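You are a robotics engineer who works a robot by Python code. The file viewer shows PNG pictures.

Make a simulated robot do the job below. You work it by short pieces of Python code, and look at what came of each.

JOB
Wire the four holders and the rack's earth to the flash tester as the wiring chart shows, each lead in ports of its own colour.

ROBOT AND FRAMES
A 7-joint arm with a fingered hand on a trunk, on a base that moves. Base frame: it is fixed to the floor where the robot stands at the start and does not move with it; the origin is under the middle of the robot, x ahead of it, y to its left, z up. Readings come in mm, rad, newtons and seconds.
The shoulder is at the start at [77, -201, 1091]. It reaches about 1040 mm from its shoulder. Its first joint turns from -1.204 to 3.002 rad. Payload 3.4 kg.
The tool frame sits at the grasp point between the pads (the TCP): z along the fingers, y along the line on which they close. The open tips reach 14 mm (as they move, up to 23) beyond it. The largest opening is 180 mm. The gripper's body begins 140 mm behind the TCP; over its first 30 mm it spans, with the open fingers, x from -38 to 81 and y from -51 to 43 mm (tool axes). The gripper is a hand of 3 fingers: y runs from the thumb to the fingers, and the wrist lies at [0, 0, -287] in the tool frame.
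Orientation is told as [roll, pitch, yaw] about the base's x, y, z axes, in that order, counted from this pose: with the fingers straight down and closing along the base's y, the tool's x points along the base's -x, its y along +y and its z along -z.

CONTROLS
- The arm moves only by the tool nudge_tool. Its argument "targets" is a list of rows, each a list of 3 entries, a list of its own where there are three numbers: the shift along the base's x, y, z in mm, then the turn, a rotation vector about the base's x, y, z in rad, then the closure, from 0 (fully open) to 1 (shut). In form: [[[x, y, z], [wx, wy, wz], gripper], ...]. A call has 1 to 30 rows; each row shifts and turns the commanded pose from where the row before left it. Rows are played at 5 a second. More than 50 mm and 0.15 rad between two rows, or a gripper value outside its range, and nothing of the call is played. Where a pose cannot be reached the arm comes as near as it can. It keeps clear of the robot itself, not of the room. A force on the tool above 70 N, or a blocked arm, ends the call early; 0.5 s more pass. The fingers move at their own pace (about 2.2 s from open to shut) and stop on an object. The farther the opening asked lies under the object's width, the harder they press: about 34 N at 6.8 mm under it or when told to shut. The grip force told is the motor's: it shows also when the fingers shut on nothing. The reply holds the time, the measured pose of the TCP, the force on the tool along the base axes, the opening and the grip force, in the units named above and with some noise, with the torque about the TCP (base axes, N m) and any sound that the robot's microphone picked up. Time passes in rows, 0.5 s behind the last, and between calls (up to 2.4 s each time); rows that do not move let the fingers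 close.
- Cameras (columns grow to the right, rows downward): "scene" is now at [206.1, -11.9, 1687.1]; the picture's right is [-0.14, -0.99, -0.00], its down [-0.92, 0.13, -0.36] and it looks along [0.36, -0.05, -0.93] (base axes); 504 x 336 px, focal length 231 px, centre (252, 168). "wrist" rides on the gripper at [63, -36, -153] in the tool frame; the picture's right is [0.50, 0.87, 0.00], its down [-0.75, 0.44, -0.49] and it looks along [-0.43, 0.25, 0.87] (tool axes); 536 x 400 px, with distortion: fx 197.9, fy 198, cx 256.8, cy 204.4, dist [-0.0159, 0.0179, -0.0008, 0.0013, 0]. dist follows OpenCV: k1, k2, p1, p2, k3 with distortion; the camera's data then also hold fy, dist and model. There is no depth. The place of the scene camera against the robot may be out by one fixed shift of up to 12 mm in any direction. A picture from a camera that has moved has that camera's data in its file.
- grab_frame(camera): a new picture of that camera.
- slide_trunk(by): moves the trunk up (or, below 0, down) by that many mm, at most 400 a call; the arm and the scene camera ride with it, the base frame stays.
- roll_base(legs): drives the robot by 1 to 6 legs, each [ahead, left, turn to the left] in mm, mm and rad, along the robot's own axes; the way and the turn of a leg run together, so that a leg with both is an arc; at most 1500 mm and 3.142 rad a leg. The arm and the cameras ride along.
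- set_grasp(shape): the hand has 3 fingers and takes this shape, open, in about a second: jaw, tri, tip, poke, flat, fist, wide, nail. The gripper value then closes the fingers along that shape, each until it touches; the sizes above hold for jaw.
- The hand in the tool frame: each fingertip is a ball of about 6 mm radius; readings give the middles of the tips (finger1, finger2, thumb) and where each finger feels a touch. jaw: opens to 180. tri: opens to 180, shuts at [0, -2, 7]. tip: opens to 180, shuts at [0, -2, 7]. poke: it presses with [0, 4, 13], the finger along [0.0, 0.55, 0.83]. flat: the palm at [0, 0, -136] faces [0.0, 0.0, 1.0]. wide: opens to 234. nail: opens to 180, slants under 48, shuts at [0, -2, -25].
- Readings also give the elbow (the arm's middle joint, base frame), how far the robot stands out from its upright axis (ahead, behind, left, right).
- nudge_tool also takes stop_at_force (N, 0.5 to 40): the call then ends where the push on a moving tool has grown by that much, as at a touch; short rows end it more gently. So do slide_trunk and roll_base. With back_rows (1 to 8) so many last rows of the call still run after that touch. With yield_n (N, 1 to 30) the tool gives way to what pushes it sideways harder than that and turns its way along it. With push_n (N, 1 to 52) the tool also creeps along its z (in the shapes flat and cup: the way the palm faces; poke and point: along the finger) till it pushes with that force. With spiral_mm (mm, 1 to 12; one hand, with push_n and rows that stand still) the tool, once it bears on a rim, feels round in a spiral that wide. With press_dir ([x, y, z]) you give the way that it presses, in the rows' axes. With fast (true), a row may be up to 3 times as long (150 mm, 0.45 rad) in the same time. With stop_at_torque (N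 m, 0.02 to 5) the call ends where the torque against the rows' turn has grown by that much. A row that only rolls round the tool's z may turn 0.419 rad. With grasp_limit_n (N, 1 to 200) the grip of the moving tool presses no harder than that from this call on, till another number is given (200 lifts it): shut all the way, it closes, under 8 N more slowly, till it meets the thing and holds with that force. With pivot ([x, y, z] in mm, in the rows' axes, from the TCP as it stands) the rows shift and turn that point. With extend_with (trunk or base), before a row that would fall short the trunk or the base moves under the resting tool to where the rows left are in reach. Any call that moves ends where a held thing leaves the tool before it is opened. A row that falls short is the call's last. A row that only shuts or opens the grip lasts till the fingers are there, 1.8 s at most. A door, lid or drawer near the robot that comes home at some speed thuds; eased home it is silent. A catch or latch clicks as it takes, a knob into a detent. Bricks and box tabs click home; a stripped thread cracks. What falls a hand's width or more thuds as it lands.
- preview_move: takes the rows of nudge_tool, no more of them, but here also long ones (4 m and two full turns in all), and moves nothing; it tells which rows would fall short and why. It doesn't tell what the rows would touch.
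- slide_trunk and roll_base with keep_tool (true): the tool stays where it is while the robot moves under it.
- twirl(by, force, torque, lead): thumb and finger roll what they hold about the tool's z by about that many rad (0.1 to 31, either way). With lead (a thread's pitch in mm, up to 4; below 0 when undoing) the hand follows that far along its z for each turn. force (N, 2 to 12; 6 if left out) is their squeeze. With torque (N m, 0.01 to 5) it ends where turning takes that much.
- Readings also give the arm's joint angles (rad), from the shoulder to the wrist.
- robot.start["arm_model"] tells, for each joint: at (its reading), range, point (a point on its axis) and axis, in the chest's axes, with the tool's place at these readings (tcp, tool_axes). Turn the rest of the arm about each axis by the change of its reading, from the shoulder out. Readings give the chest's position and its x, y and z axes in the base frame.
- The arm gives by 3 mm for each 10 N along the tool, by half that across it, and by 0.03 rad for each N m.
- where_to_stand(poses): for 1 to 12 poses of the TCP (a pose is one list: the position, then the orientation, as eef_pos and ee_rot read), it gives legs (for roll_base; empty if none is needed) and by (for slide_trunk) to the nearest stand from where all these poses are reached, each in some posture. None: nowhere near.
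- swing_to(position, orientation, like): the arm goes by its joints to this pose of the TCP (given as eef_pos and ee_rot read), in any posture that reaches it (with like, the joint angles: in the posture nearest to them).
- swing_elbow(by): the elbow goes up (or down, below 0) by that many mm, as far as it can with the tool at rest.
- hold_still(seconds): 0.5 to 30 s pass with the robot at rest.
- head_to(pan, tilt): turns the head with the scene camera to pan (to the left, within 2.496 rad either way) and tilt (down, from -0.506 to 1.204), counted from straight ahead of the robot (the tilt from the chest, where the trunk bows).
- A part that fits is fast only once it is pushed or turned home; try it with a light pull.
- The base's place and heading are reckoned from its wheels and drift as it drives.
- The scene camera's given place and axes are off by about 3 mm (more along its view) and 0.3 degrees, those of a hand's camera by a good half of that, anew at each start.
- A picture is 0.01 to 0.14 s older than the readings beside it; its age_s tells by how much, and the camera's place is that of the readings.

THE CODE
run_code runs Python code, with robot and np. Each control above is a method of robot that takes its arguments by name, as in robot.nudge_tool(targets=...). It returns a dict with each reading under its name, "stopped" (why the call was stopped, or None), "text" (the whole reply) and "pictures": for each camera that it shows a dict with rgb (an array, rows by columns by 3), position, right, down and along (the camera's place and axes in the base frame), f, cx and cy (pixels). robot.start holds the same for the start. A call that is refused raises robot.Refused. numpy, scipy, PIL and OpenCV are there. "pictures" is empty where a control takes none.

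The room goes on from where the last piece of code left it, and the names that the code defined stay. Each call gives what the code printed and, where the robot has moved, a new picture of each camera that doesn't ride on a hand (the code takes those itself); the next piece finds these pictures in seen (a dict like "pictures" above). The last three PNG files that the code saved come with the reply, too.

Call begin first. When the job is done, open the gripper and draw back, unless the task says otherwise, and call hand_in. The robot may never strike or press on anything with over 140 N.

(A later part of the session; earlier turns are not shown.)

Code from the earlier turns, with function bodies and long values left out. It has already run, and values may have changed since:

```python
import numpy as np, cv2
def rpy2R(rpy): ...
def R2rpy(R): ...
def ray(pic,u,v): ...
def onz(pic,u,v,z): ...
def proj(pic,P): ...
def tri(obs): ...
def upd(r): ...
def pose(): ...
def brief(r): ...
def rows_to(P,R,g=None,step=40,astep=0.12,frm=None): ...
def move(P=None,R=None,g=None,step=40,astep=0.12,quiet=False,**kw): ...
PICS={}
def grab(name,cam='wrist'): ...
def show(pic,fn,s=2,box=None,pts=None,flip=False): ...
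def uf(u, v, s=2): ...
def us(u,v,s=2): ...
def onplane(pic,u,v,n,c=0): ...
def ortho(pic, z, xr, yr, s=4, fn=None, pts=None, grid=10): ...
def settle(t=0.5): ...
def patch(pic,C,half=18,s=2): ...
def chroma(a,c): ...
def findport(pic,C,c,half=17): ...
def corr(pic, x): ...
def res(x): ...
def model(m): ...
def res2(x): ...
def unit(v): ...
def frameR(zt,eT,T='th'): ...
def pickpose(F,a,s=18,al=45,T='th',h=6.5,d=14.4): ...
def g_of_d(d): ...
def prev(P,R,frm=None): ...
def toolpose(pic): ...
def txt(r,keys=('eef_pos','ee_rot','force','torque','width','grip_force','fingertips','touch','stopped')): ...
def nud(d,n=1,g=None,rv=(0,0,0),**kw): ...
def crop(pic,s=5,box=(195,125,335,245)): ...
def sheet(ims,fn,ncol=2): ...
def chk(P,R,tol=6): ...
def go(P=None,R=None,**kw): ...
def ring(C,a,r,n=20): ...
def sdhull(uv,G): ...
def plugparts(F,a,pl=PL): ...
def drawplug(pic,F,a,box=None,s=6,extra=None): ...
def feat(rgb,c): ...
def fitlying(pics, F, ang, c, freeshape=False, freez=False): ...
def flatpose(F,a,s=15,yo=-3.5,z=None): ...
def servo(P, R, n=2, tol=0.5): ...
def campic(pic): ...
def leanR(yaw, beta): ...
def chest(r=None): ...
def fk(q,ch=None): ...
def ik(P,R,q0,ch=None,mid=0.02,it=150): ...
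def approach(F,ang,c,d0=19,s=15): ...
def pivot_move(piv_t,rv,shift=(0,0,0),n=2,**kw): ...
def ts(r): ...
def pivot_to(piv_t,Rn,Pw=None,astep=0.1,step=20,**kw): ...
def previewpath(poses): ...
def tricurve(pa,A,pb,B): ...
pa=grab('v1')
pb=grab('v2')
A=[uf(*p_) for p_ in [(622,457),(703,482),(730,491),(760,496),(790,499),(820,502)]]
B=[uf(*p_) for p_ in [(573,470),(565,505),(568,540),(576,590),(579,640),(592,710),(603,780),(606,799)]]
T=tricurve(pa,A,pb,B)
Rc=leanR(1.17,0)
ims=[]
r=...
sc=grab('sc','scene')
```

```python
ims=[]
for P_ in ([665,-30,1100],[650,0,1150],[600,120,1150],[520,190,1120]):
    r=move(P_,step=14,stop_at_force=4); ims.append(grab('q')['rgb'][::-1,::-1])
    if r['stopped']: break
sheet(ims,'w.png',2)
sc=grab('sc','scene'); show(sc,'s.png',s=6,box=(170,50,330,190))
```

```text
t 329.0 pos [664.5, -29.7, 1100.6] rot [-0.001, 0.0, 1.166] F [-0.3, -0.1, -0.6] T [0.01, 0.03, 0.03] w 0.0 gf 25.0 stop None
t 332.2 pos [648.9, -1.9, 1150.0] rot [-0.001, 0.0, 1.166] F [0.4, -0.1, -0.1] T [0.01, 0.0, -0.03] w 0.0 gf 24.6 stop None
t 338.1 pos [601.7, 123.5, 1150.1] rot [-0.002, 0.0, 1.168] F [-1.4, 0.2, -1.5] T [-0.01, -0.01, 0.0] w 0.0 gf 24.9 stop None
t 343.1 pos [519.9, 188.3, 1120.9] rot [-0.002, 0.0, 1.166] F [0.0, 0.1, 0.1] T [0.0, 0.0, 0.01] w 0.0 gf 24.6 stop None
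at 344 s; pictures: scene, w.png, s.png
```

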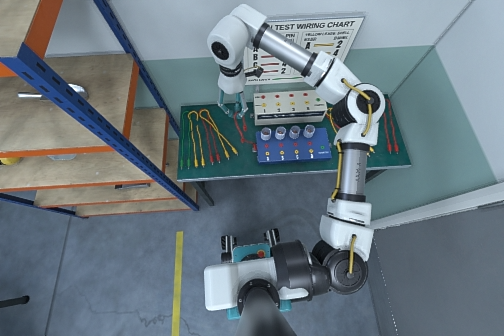

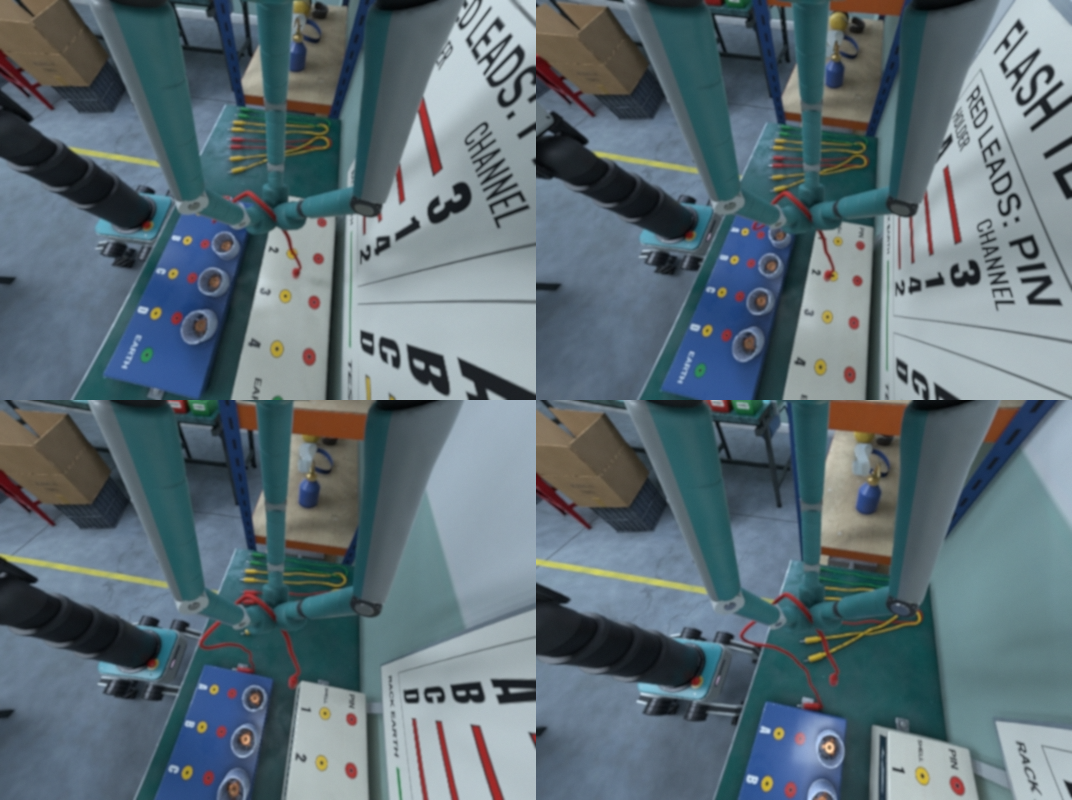

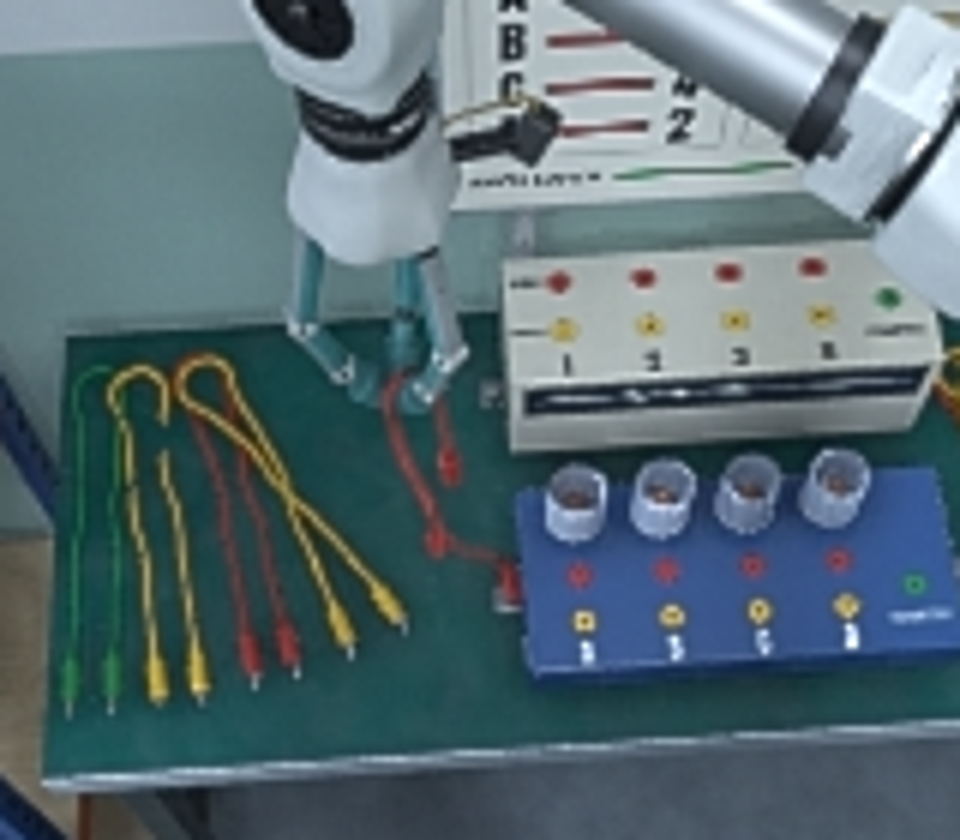

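```python
r=move([540,175,1230],step=14,stop_at_force=4)
r=move([600,190,1290],step=14,stop_at_force=4)
r=settle(2); print(r['joint angles'],r['elbow'])
pic=grab('d1'); show(pic,'w.png',s=2,flip=True)
sc=grab('d1s','scene'); show(sc,'s.png',s=6,box=(170,30,330,190))
```

```text
t 351.5 pos [540.0, 174.0, 1228.2] rot [-0.001, 0.0, 1.166] F [0.5, -0.5, -0.3] T [-0.02, 0.01, -0.01] w 0.0 gf 25.2 stop None
t 355.7 pos [601.4, 190.3, 1291.9] rot [-0.001, 0.0, 1.168] F [0.2, -1.0, -1.0] T [0.03, -0.01, 0.0] w 0.0 gf 25.2 stop None
[2.215, -0.072, -1.948, 0.258, -1.019, 2.026, 0.744] [313.9, 53.8, 1411.2]
at 358 s; pictures: scene, w.png, s.png
```

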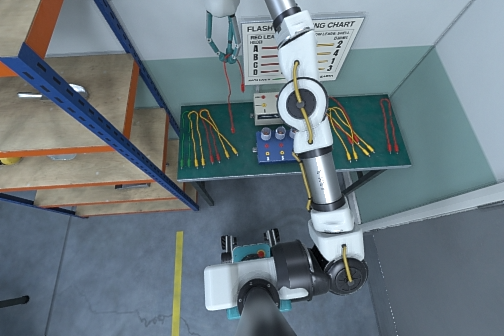

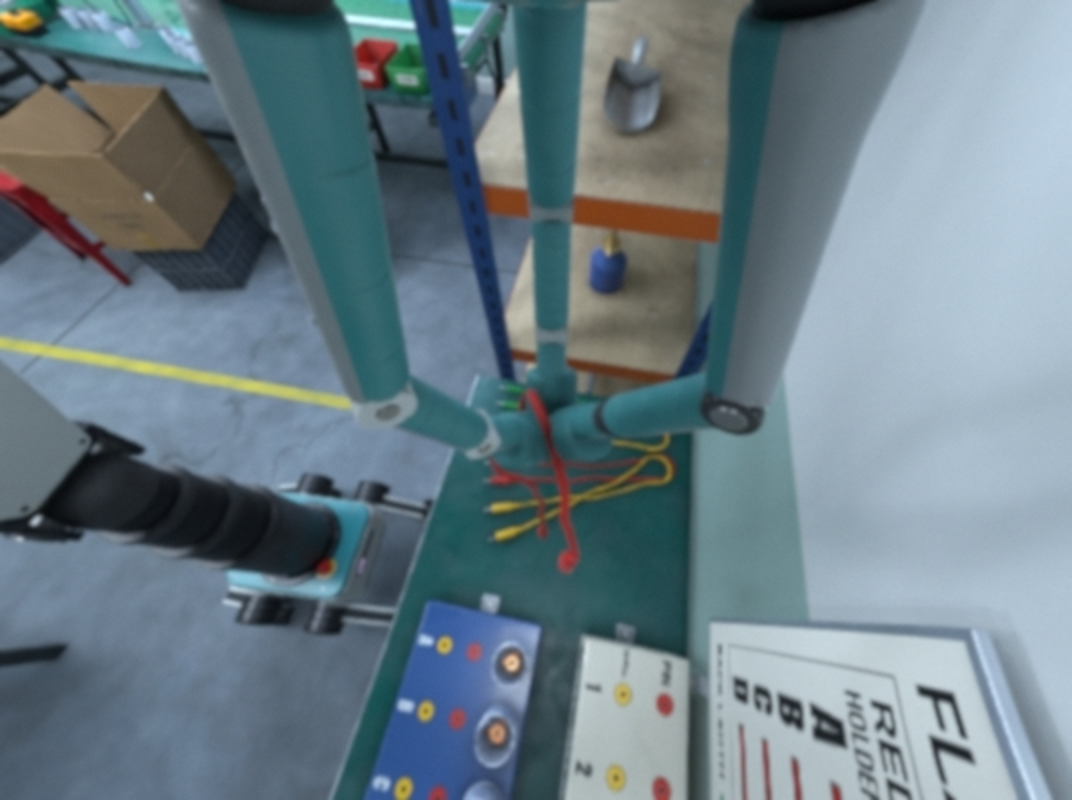

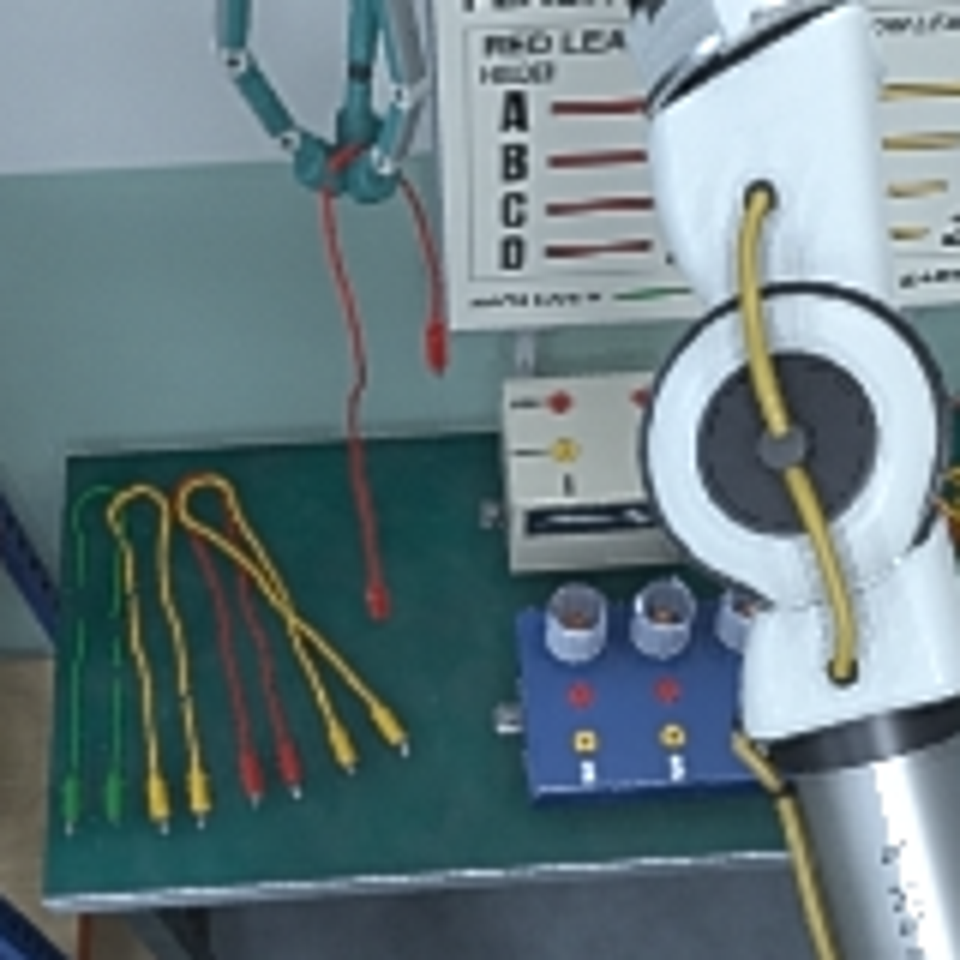

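```python
hp=pose()[0]
p2=tri([(pic,*uf(543,533)),(sc,170+us(380,605,6)[0],30+us(380,605,6)[1])]);p1=tri([(pic,*uf(568,563)),(sc,170+us(438,350,6)[0],30+us(438,350,6)[1])])
print(p2,p2[0]-hp,p1,p1[0]-hp)
for uv in [(425,520),(395,615),(350,750)]: print('edge',onz(pic,*uf(*uv),800))
```

```text
(array([581.68 , 202.774, 899.138]), [6.5, 6.5]) [ -19.72    12.574 -392.862] (array([ 614.404,  145.84 , 1131.369]), [6.9, 6.9]) [  13.004  -44.36  -160.631]
edge [390.368 222.059 800.   ]
edge [385.334  90.043 800.   ]
edge [377.997 -54.183 800.   ]
at 358 s; pictures: none, as the robot has not moved
```

```python
ims=[]
for P_ in ([590,165,1240],[570,165,1205],[400,190,1050],[350,215,1000],[355,215,920]):
    r=move(P_,step=16,quiet=True)
    if P_[2] in (1050,920): ims.append(grab('q')['rgb'][::-1,::-1])
for P_ in ([400,212,912],[450,208,890],[485,205,845]):
    r=move(P_,step=12,quiet=True); ims.append(grab('q')['rgb'][::-1,::-1])
sheet(ims,'w.png',3); print(r['joint angles'],r['elbow'])
sc=grab('sc','scene'); show(sc,'s.png',s=6,box=(170,80,330,220))
```

```text
[1.951, 0.257, -2.238, 1.524, -1.187, 1.037, 1.454] [357.2, -80.7, 1308.6]
at 373 s; pictures: scene, w.png, s.png
```

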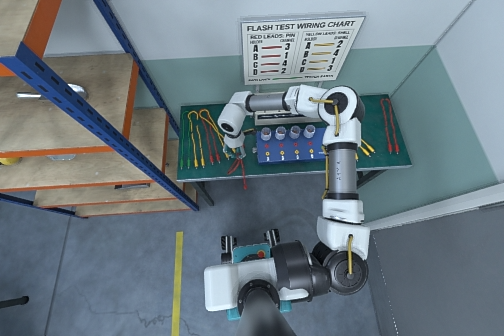

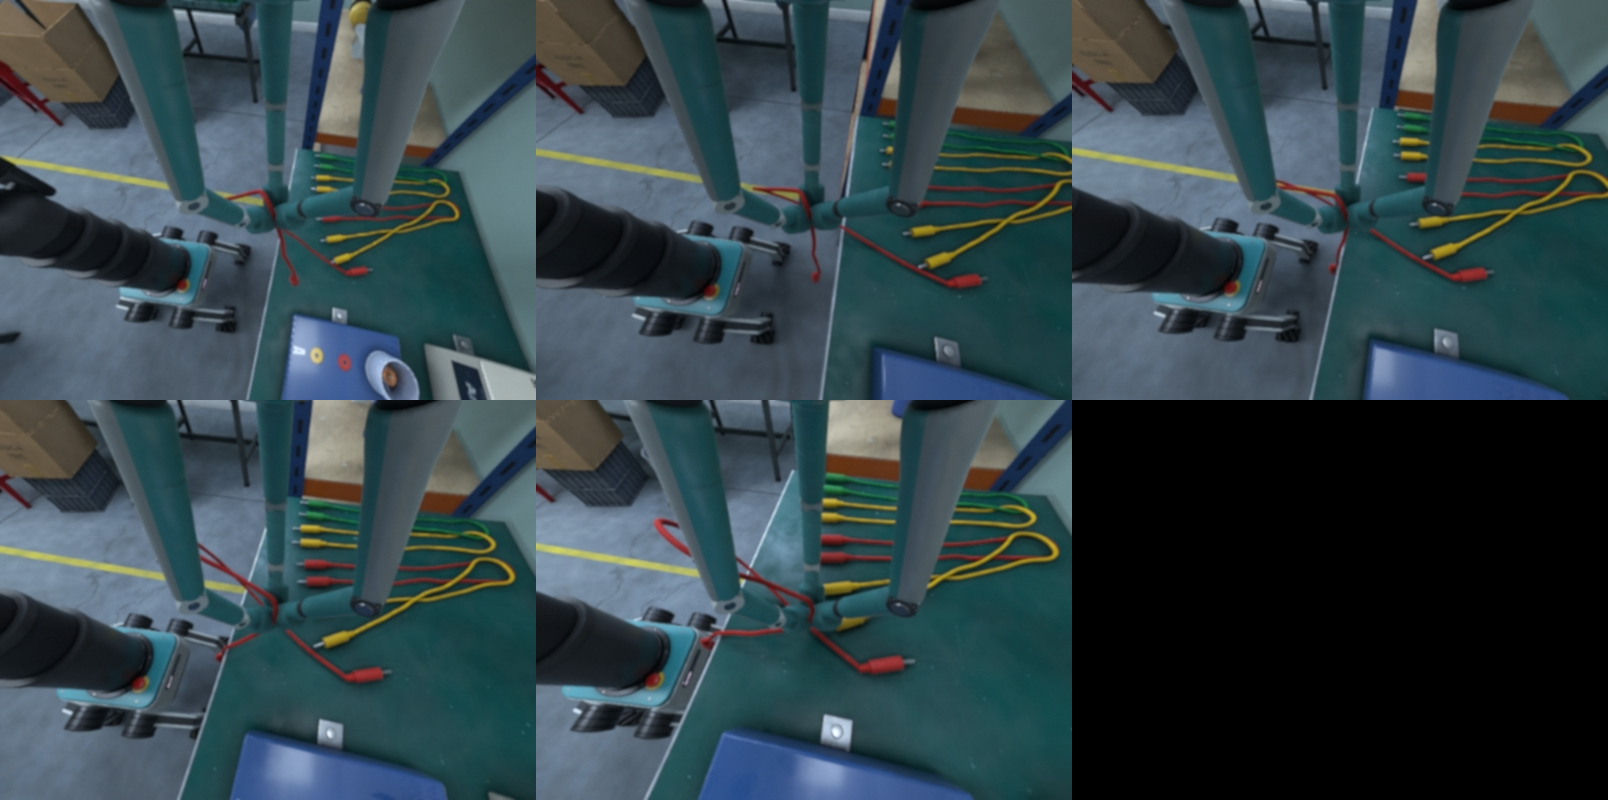

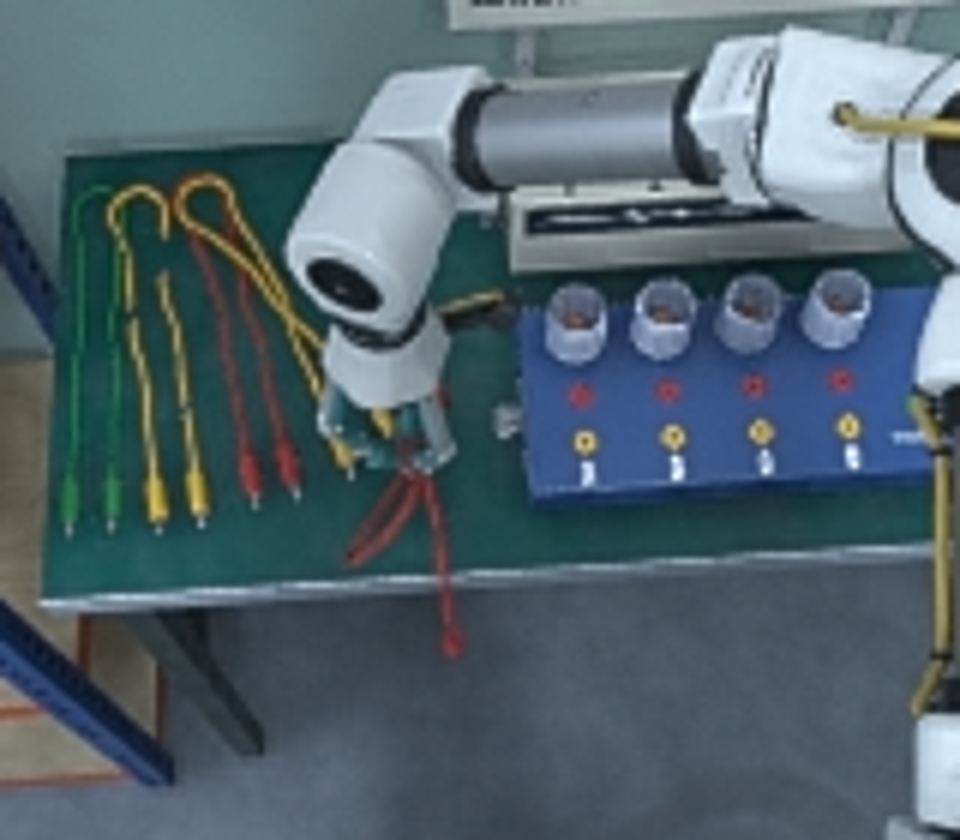

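```python
pic=PICS['q']
print(tri([(pic,535-170,399-241),(sc,170+us(452,643,6)[0],80+us(452,643,6)[1])]))
r=move([500,200,832],step=8,stop_at_force=3)
ims=[grab('q')['rgb'][::-1,::-1]]
for d in (12,20,32):
    r=nud([0,0,0],2,g=g_of_d(d)); ims.append(grab('q')['rgb'][::-1,::-1])
sheet(ims,'w.png',2)
sc=grab('sc','scene'); show(sc,'s.png',s=6,box=(170,80,330,220))
```

```text
(array([354.17 , 181.268, 761.965]), [5.4, 5.4])
t 374.6 pos [500.2, 198.1, 833.1] rot [-0.002, 0.001, 1.167] F [-0.1, 0.8, -0.1] T [-0.02, 0.03, -0.01] w 0.0 gf 25.0 stop None
at 378 s; pictures: scene, w.png, s.png
```

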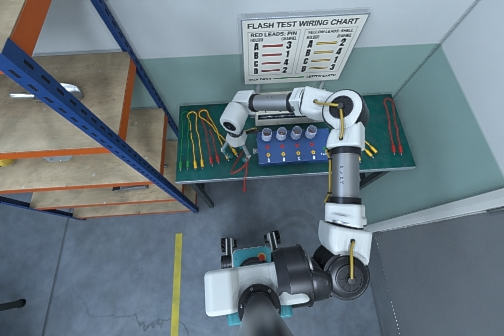

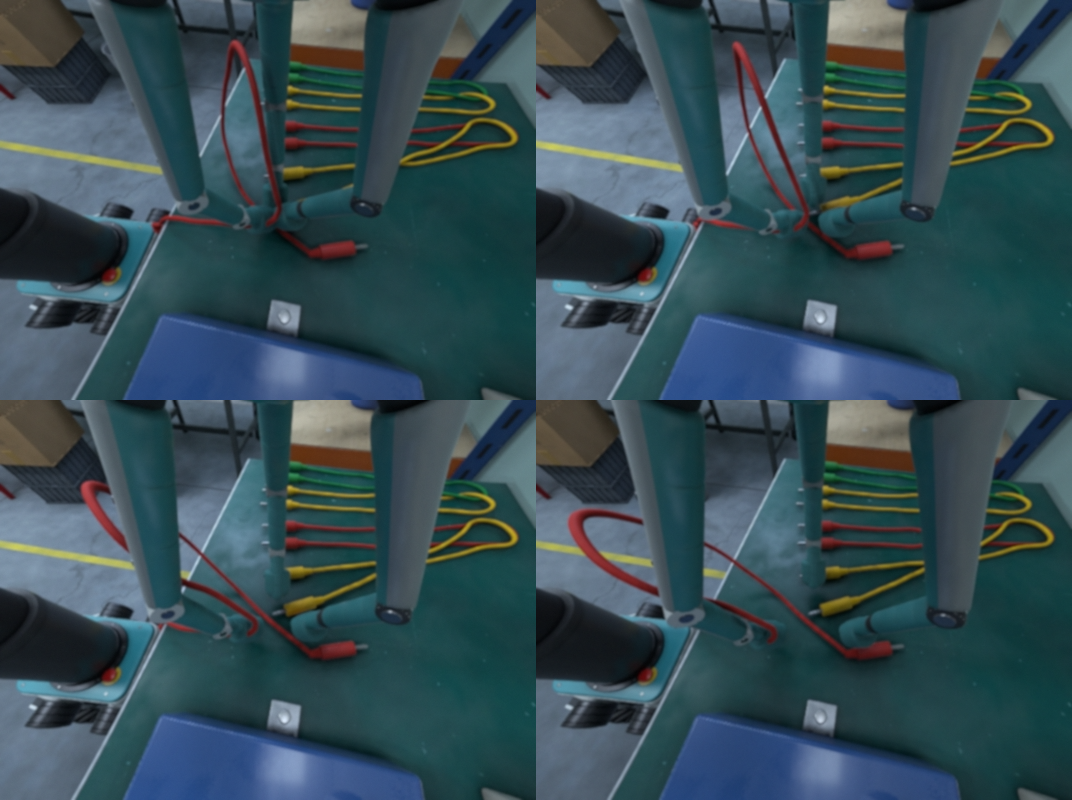

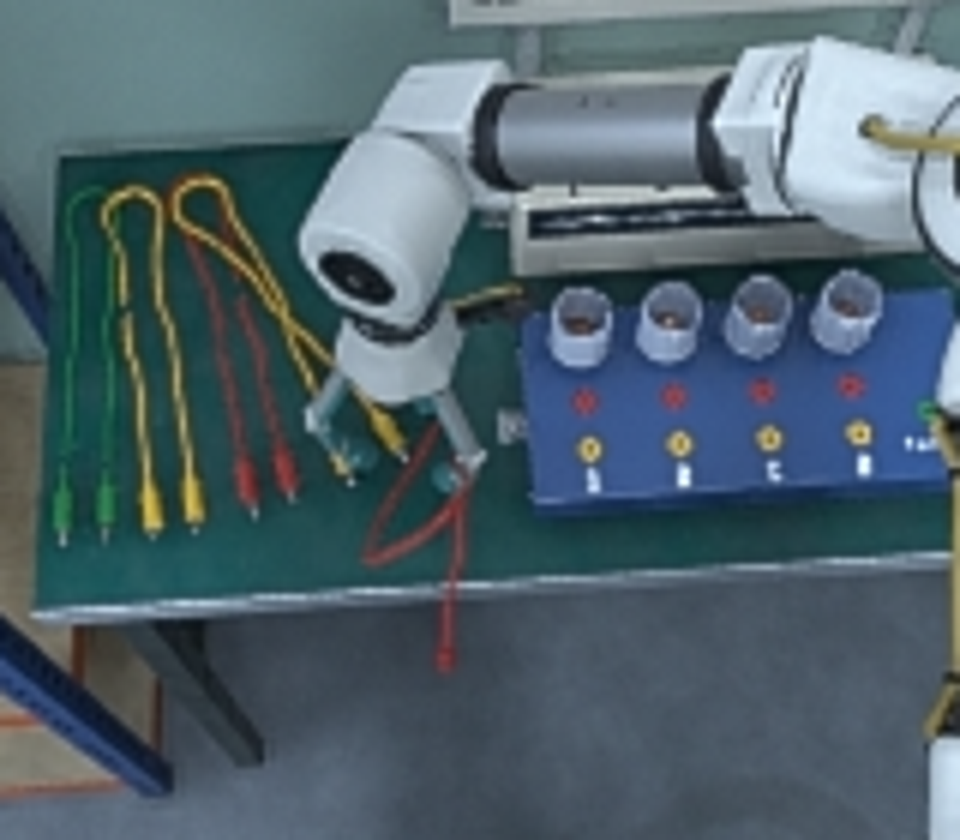

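```python
r=nud([0,0,12],2); r=nud([0,0,0],2,g=1.0); ims=[grab('q')['rgb'][::-1,::-1]]
r=move([560,190,865],step=12,stop_at_force=3); ims.append(grab('q')['rgb'][::-1,::-1])
r=move([630,200,860],step=12,stop_at_force=3); ims.append(grab('q')['rgb'][::-1,::-1])
sheet(ims,'w.png',3)
sc=grab('sc','scene'); show(sc,'s.png',s=6,box=(170,80,330,220))
```

```text
t 384.8 pos [557.9, 190.7, 865.2] rot [-0.002, 0.001, 1.167] F [0.1, 1.2, -0.3] T [0.0, 0.0, 0.0] w 0.3 gf 24.8 stop None
t 386.5 pos [576.3, 194.5, 864.1] rot [-0.003, 0.001, 1.167] F [-0.6, 0.0, -0.9] T [0.0, 0.01, 0.0] w 0.3 gf 25.1 stop stopped in row 3: the force on the tool changed by as much as was asked; the commanded pose now lies on the row's line, as far along as the tool got
at 387 s; pictures: scene, w.png, s.png
```

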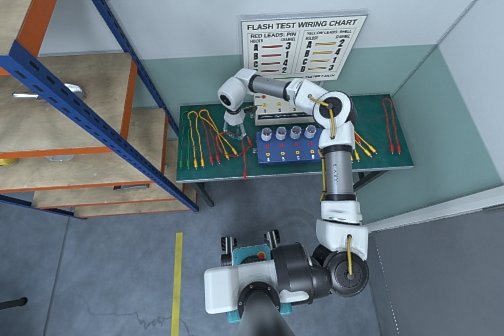

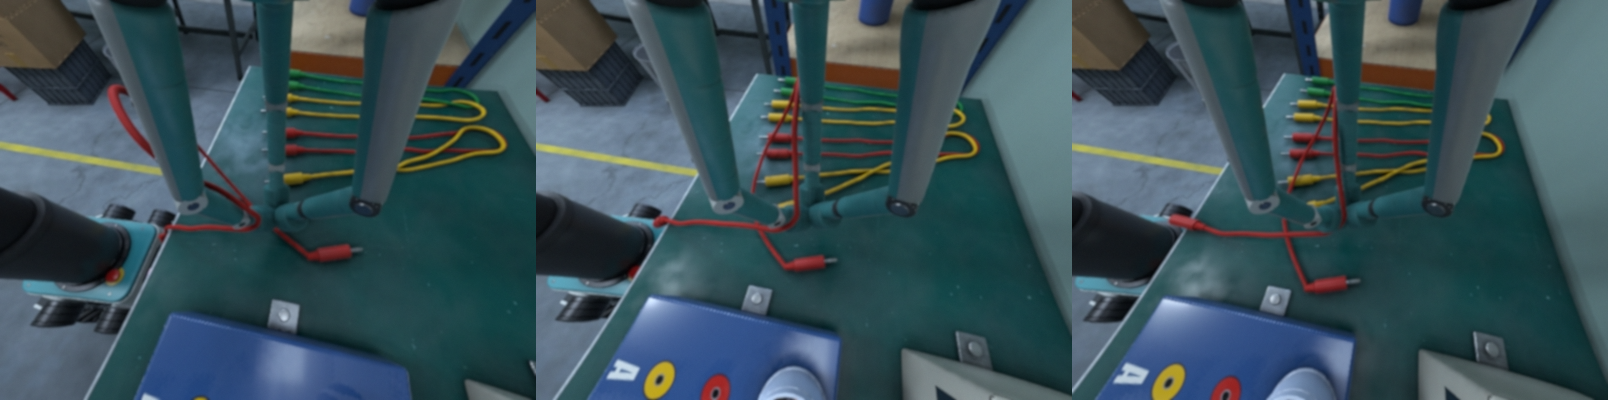

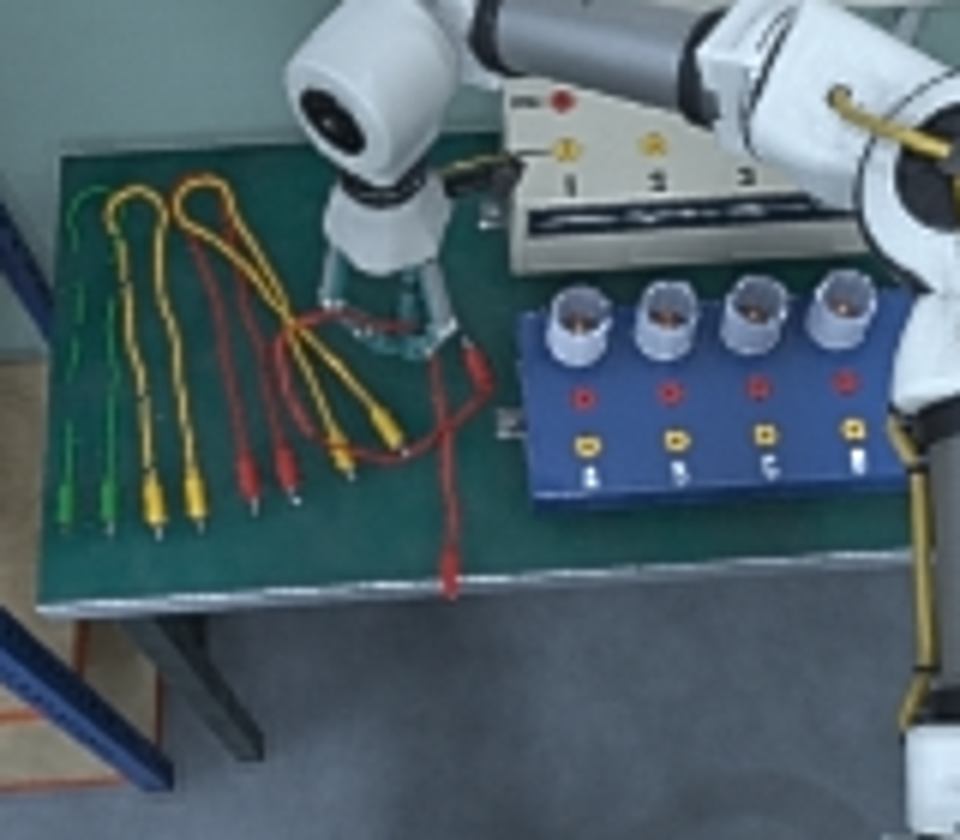

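```python
r=move([615,200,850],step=12,stop_at_force=4)
r=move([615,200,838],step=6,stop_at_force=4)
r=nud([0,0,0],2,g=g_of_d(34)); ims=[grab('q')['rgb'][::-1,::-1]]
r=nud([-22,-5,25],4); ims.append(grab('q')['rgb'][::-1,::-1])
r=nud([-10,0,40],4); ims.append(grab('q')['rgb'][::-1,::-1])
sheet(ims,'w.png',3)
sc=grab('sc','scene'); show(sc,'s.png',s=6,box=(170,80,330,220))
```

```text
t 391.5 pos [614.3, 199.0, 850.1] rot [-0.002, 0.001, 1.167] F [-0.5, -0.5, 0.4] T [0.04, 0.0, -0.04] w 0.3 gf 25.1 stop None
t 392.7 pos [616.1, 200.3, 839.7] rot [-0.002, 0.001, 1.167] F [0.0, -0.5, -0.4] T [0.01, 0.01, 0.0] w 0.3 gf 25.0 stop None
at 397 s; pictures: scene, w.png, s.png
```

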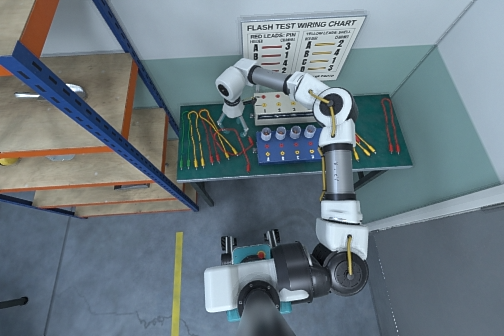

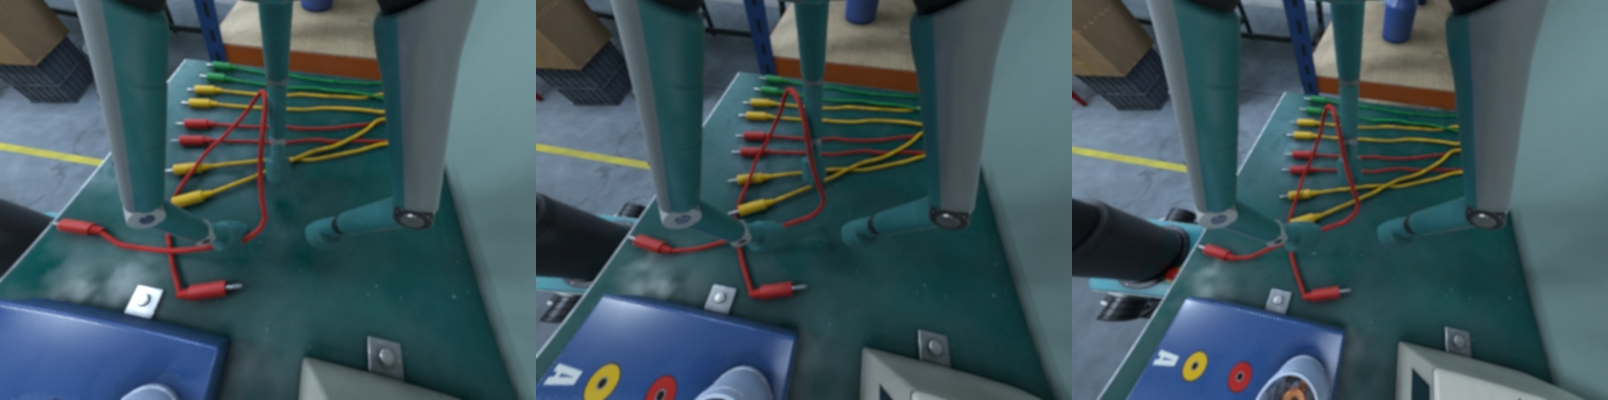

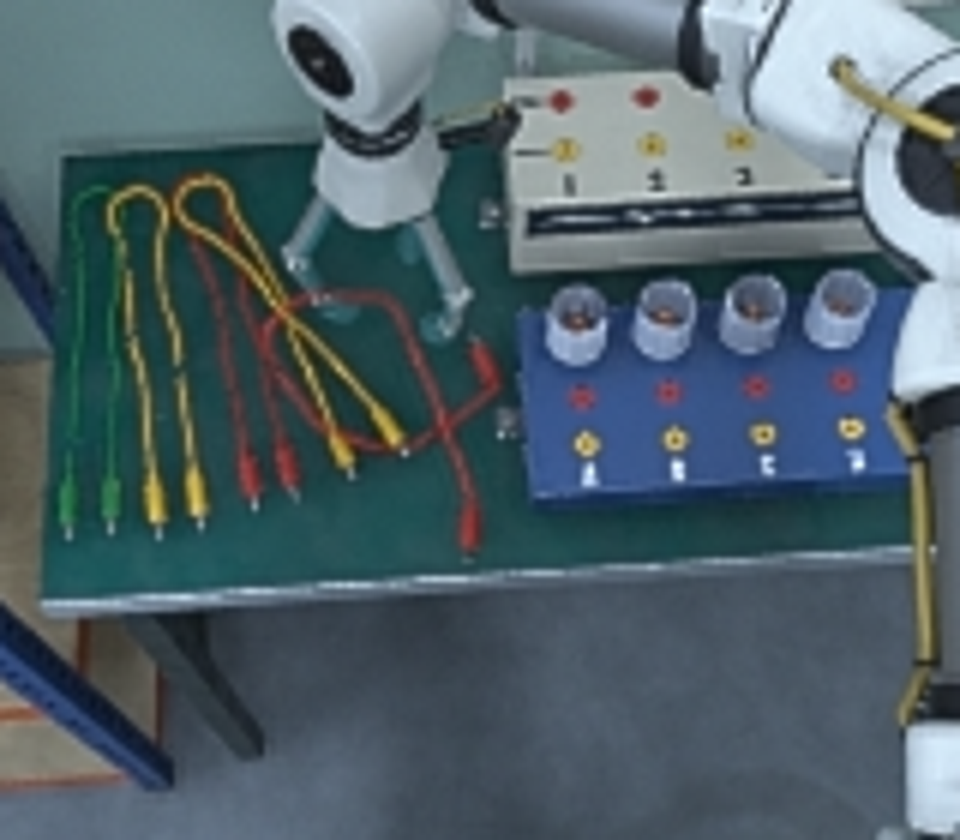

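```python
r=go([580,190,980],g=g_of_d(34))
r=go([430,165,960],leanR(0.2,0))
r=go([430,165,890])
pic=grab('v'); ortho(pic,806,(370,600),(90,290),s=4,fn='o.png',grid=20); print(r['joint angles'],r['elbow'])
```

```text
[2.079, 0.398, -2.244, 1.78, -1.22, 1.037, 2.505] [324.7, -130.6, 1348.2]
at 402 s; pictures: scene, o.png
```

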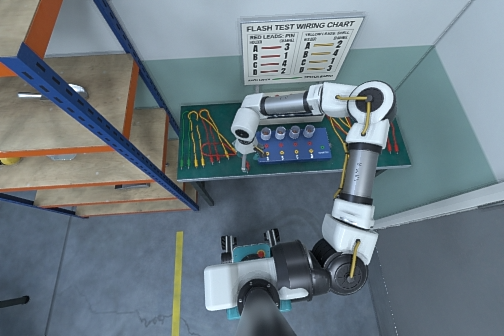

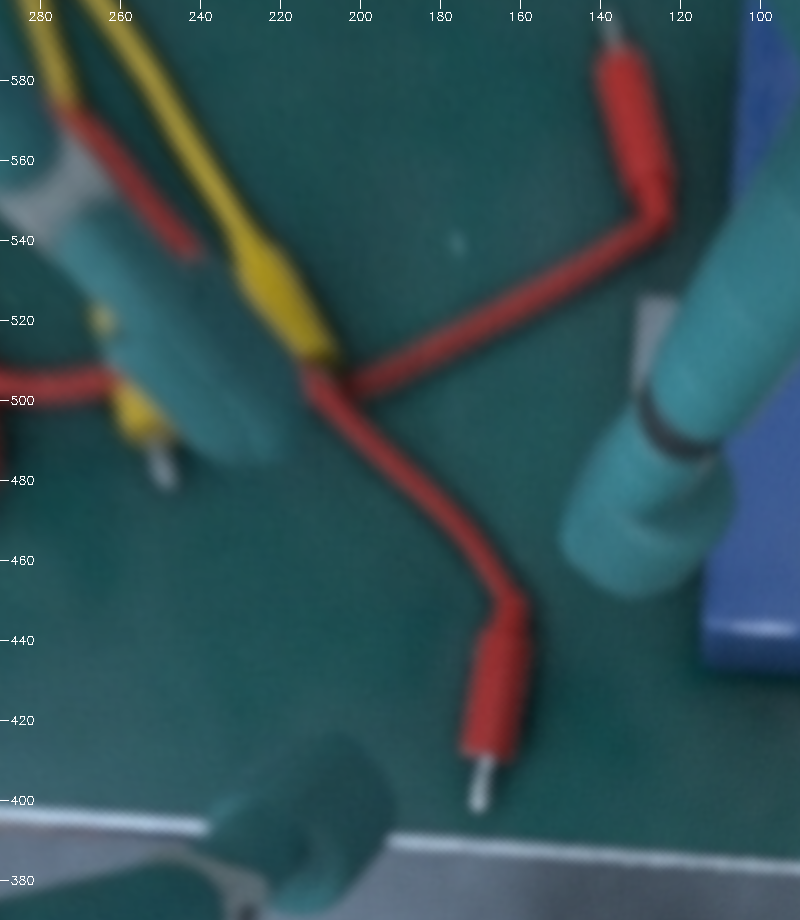

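```python
F,a,ims=approach([411,168],np.pi-0.16,'r')
r=nud([0,0,0],3,g=1.0,grasp_limit_n=3,push_n=4); ts(r)
r=nud([0,0,6],2); ts(r)
r=nud([-100,12,0],8); ts(r)
r=nud([0,0,-12],2); ims=[crop(grab('q'),4)]
r=nud([0,0,0],2,g=g_of_d(26)); r=settle(1); ims.append(crop(grab('q'),4))
sheet(ims,'w.png',2)
r=nud([0,0,30],2); pic=grab('hg1'); show(pic,'w2.png',s=2,flip=True); print(r['eef_pos'],r['joint angles'],r['elbow'])
```

```text
far fit [411.084 168.441   2.974] 0.34
near fit [410.687 167.477   2.979] 0.38
err [0.29  0.44  3.587]
eef_pos [425.1, 168.2, 815.2] | ee_rot [0.003, -0.001, -0.17] | force [0.1, -0.1, 0.8] | torque [-0.02, -0.04, -0.03] | width 25.4 | grip_force 0.0 | fingertips [[16.5, 10.2, 6.3], [-16.9, 9.0, 6.8], [0.0, -19.2, 7.4]] | touch [None, None, [0.0, -21.6, 15.5]] | stopped stopped in row 9: the force on the tool changed by as much as was asked; the commanded pose now lies on the row's line, as far along as the tool got
err [ 1.585  0.879 -1.257]
F [1.2, 0.7, 2.5] w 13.3 gf 2.9 tips [[8, 6, 6], [-4, 4, 8], [0, -16, 7]] touch [[9.5, -0.3, 6.6], [-5.0, 1.6, 9.9], [0.2, -13.3, 9.5]] 
F [-0.1, -0.2, -0.3] w 12.2 gf 3.1 tips [[9, 4, 6], [-5, 4, 8], [0, -17, 8]] touch [[9.2, 0.5, 6.6], [-4.8, -0.6, 8.0], [0.2, -12.8, 8.0]] 
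F [0.1, 0.3, -0.1] w 14.1 gf 3.0 tips [[8, 5, 6], [-4, 5, 7], [0, -16, 7]] touch [[5.8, 1.2, 7.4], [-3.3, -0.2, 6.1], [-0.7, -12.3, 7.2]] 
[328.3, 178.7, 838.2] [0.916, 0.443, -0.99, 2.051, -2.086, 2.011, 3.026] [274.0, -143.9, 985.8]
at 420 s; pictures: scene, w.png, w2.png
```

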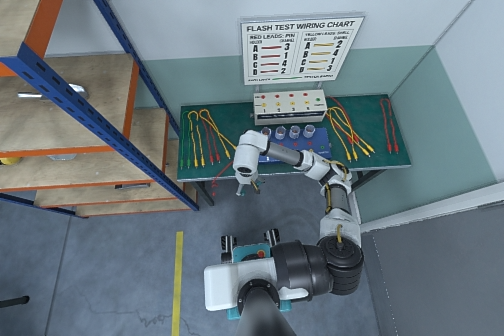

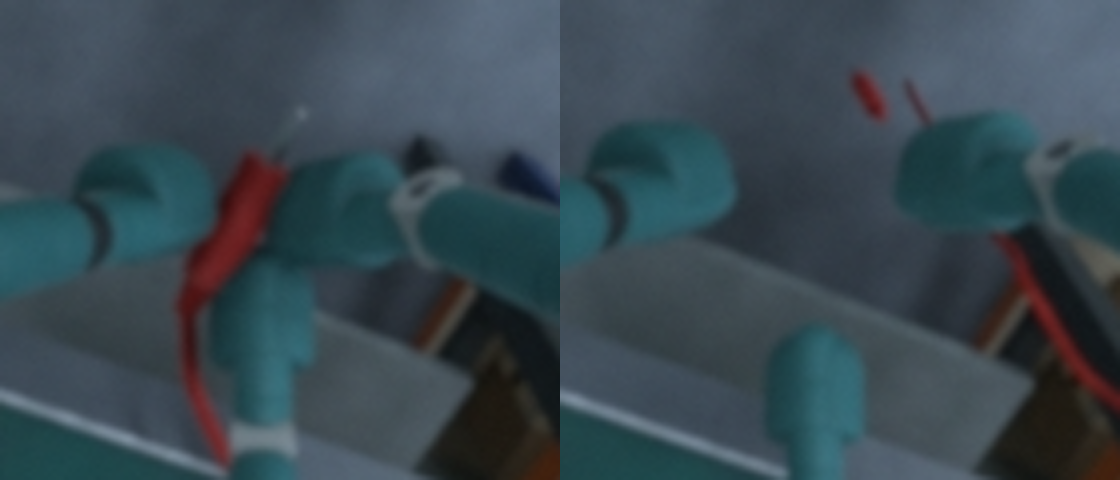

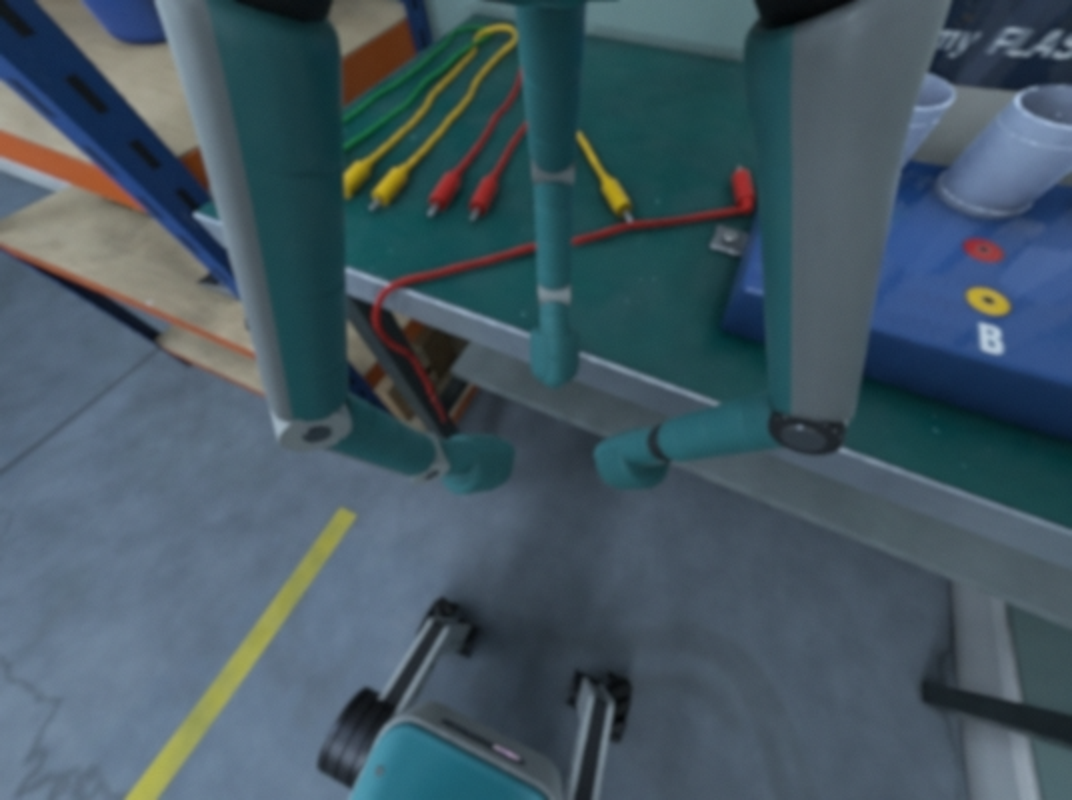

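```python
r=go([380,170,930],leanR(0.6,0))
r=upd(robot.swing_elbow(by=200)); print(r['joint angles'],r['elbow'])
r=go([480,170,930],leanR(2.0,0),astep=0.14)
r=go([560,150,900],leanR(3.39,0),astep=0.14); print(r['joint angles'],r['elbow'])
pic=grab('v'); ortho(pic,806,(370,640),(70,350),s=3,fn='o.png',grid=20)
```

```text
[2.114, 0.45, -2.119, 1.932, -1.257, 1.143, 2.258] [316.7, -146.7, 1357.1]
[1.805, 0.415, -1.911, 1.325, -1.353, 1.347, -0.967] [349.9, -133.8, 1258.2]
at 431 s; pictures: scene, o.png
```

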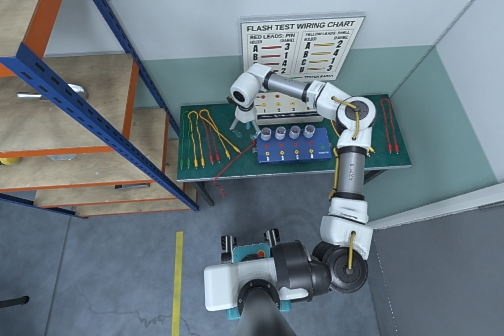

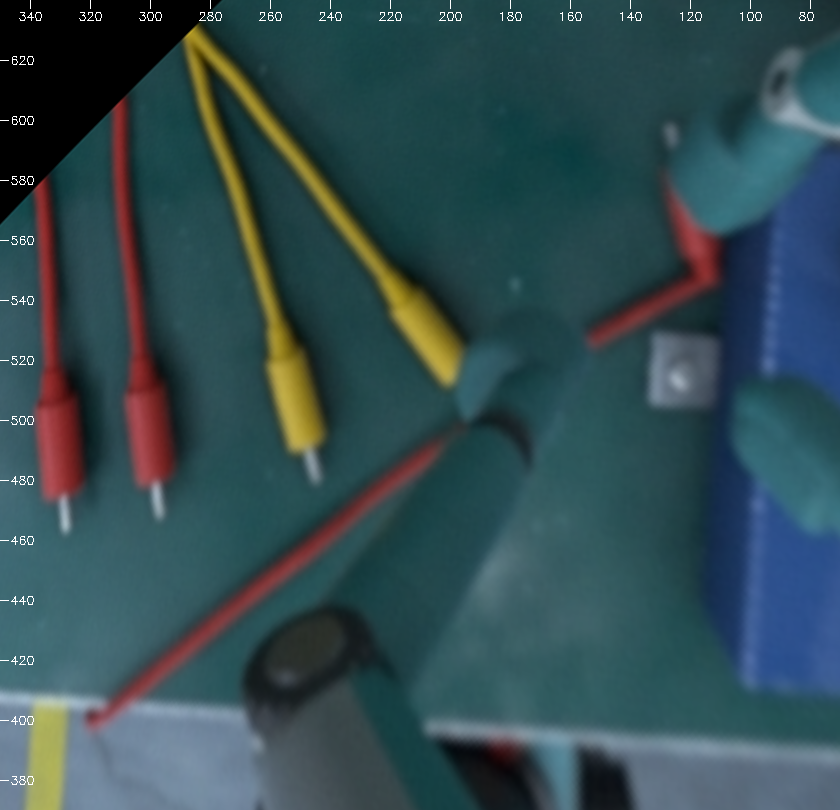

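```python
r=go([480,200,940],leanR(2.0,0),astep=0.14)
r=go([380,260,920],leanR(0.6,0),astep=0.14)
r=upd(robot.roll_base(legs=[[-120,80,0]],keep_tool=True)); print(r['robot x, y, heading'],r['joint angles'],r['elbow'])
r=go([290,300,800],leanR(0.5,0.15)); print(r['joint angles'],r['elbow'])
pa=grab('g1'); show(pa,'w.png',s=2,flip=True)
r=go([290,380,800],leanR(0.0,0.15)); print(r['joint angles'],r['elbow'])
pb=grab('g2'); show(pb,'w2.png',s=2,flip=True)
```

```text
[-165.9, 280.4, -0.012] [1.951, 0.365, -2.08, 1.508, -1.223, 1.229, 1.965] [222.4, -35.0, 1321.1]
[1.887, 0.3, -2.206, 1.838, -1.606, 0.895, 2.573] [232.3, -13.3, 1290.0]
[2.117, -0.187, -2.482, 1.663, -1.133, 0.63, 3.016] [210.1, 167.8, 1367.9]
at 445 s; pictures: scene, w.png, w2.png
```

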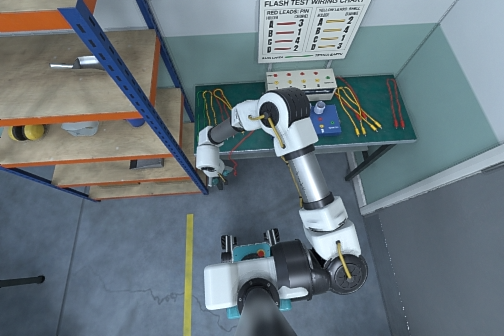

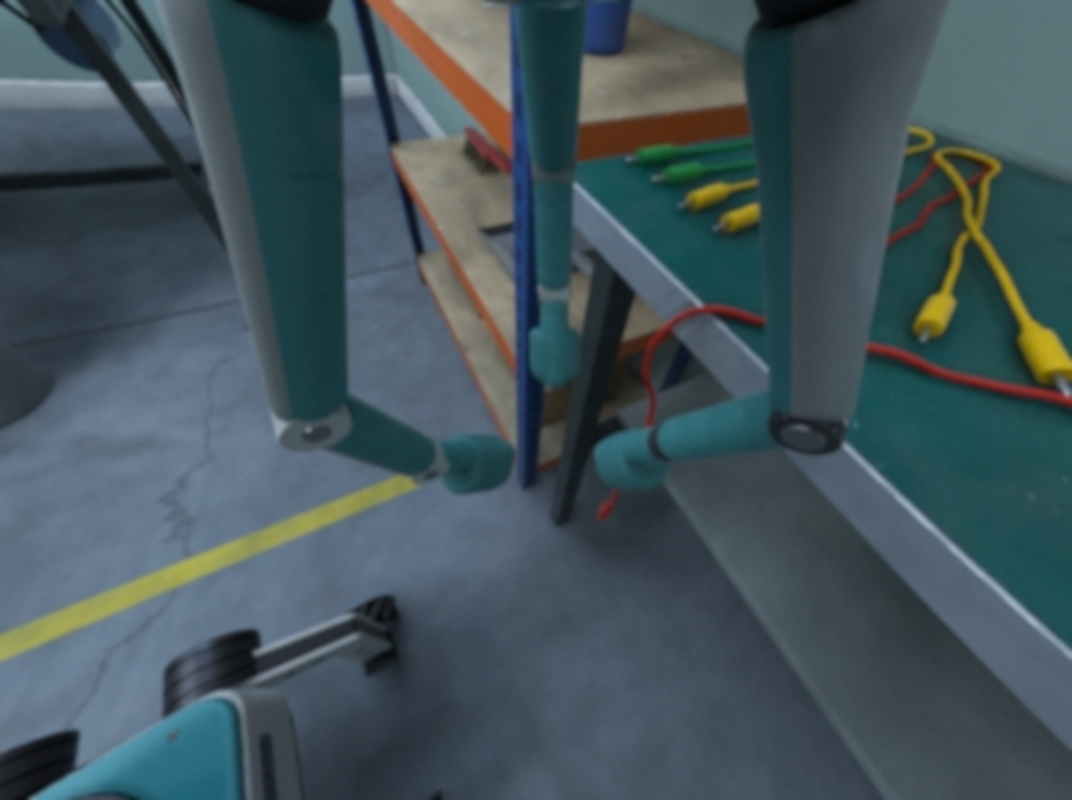

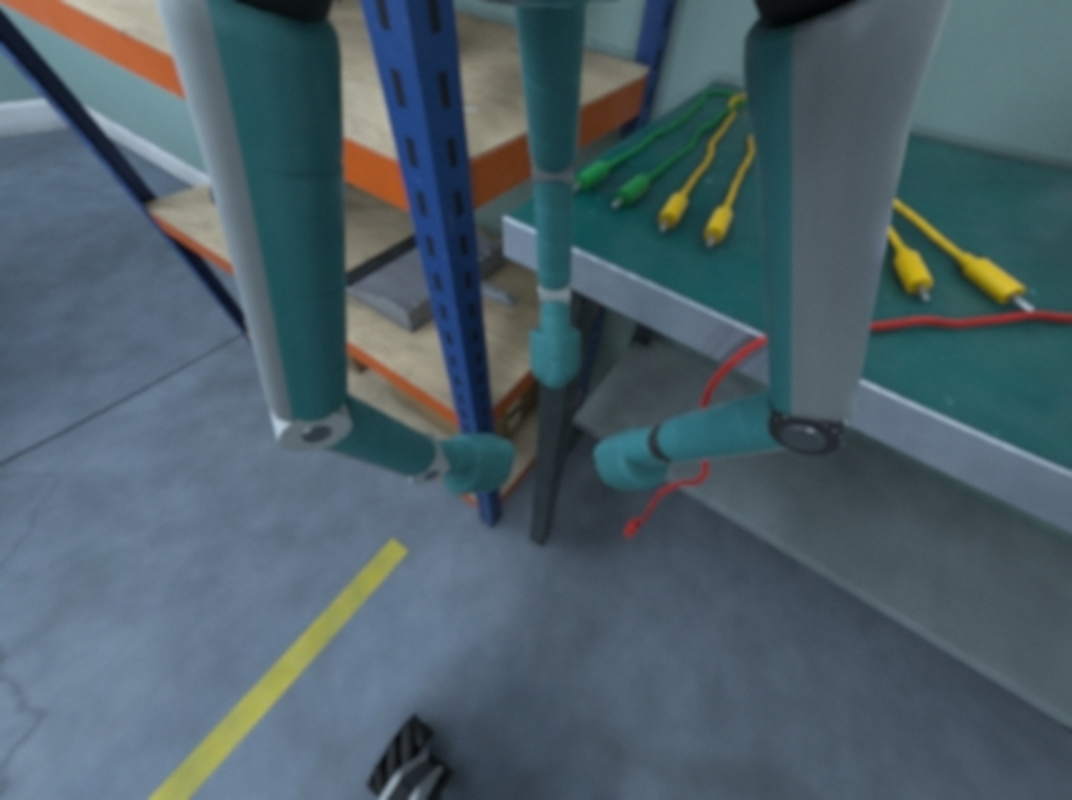

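```python
print('plug',tri([(pa,*uf(605,511)),(pb,*uf(632,528))]))
A=[uf(*p_) for p_ in [(700,309),(672,323),(652,345),(647,375),(652,405)]]
B=[uf(*p_) for p_ in [(768,341),(745,350),(722,372),(706,400),(705,465),(698,480),(668,490),(650,507)]]
for t in tricurve(pa,A,pb,B): print(t)
print('post foot',tri([(pa,*uf(528,487)),(pb,*uf(490,523))]),'leg',tri([(pa,*uf(558,522)),(pb,*uf(538,543))]))
print('rail corner',tri([(pa,*uf(620,413)),(pb,*uf(575,422))]))
print(onplane(pb,*uf(465,100),[1,0,0],430),onplane(pb,*uf(420,100),[1,0,0],430))
```

```text
plug (array([397.219, 316.952, 489.805]), [0.6, 0.6])
(array([393.509, 316.707, 803.599]), [0.0, 0.0])
(array([388.286, 326.193, 787.478]), [0.0, 0.0])
(array([381.34 , 328.785, 769.888]), [0.1, 0.1])
(array([382.182, 324.453, 745.219]), [0.0, 0.0])
(array([388.44 , 315.412, 717.413]), [0.3, 0.3])
post foot (array([ 463.947,  602.687, -105.731]), [3.2, 3.2]) leg (array([467.242, 460.354, -34.788]), [3.6, 3.6])
rail corner (array([555.733, 462.997, 386.091]), [2.5, 2.5])
[430.    534.788 854.378] [430.    571.745 846.176]
at 445 s; pictures: none, as the robot has not moved
```

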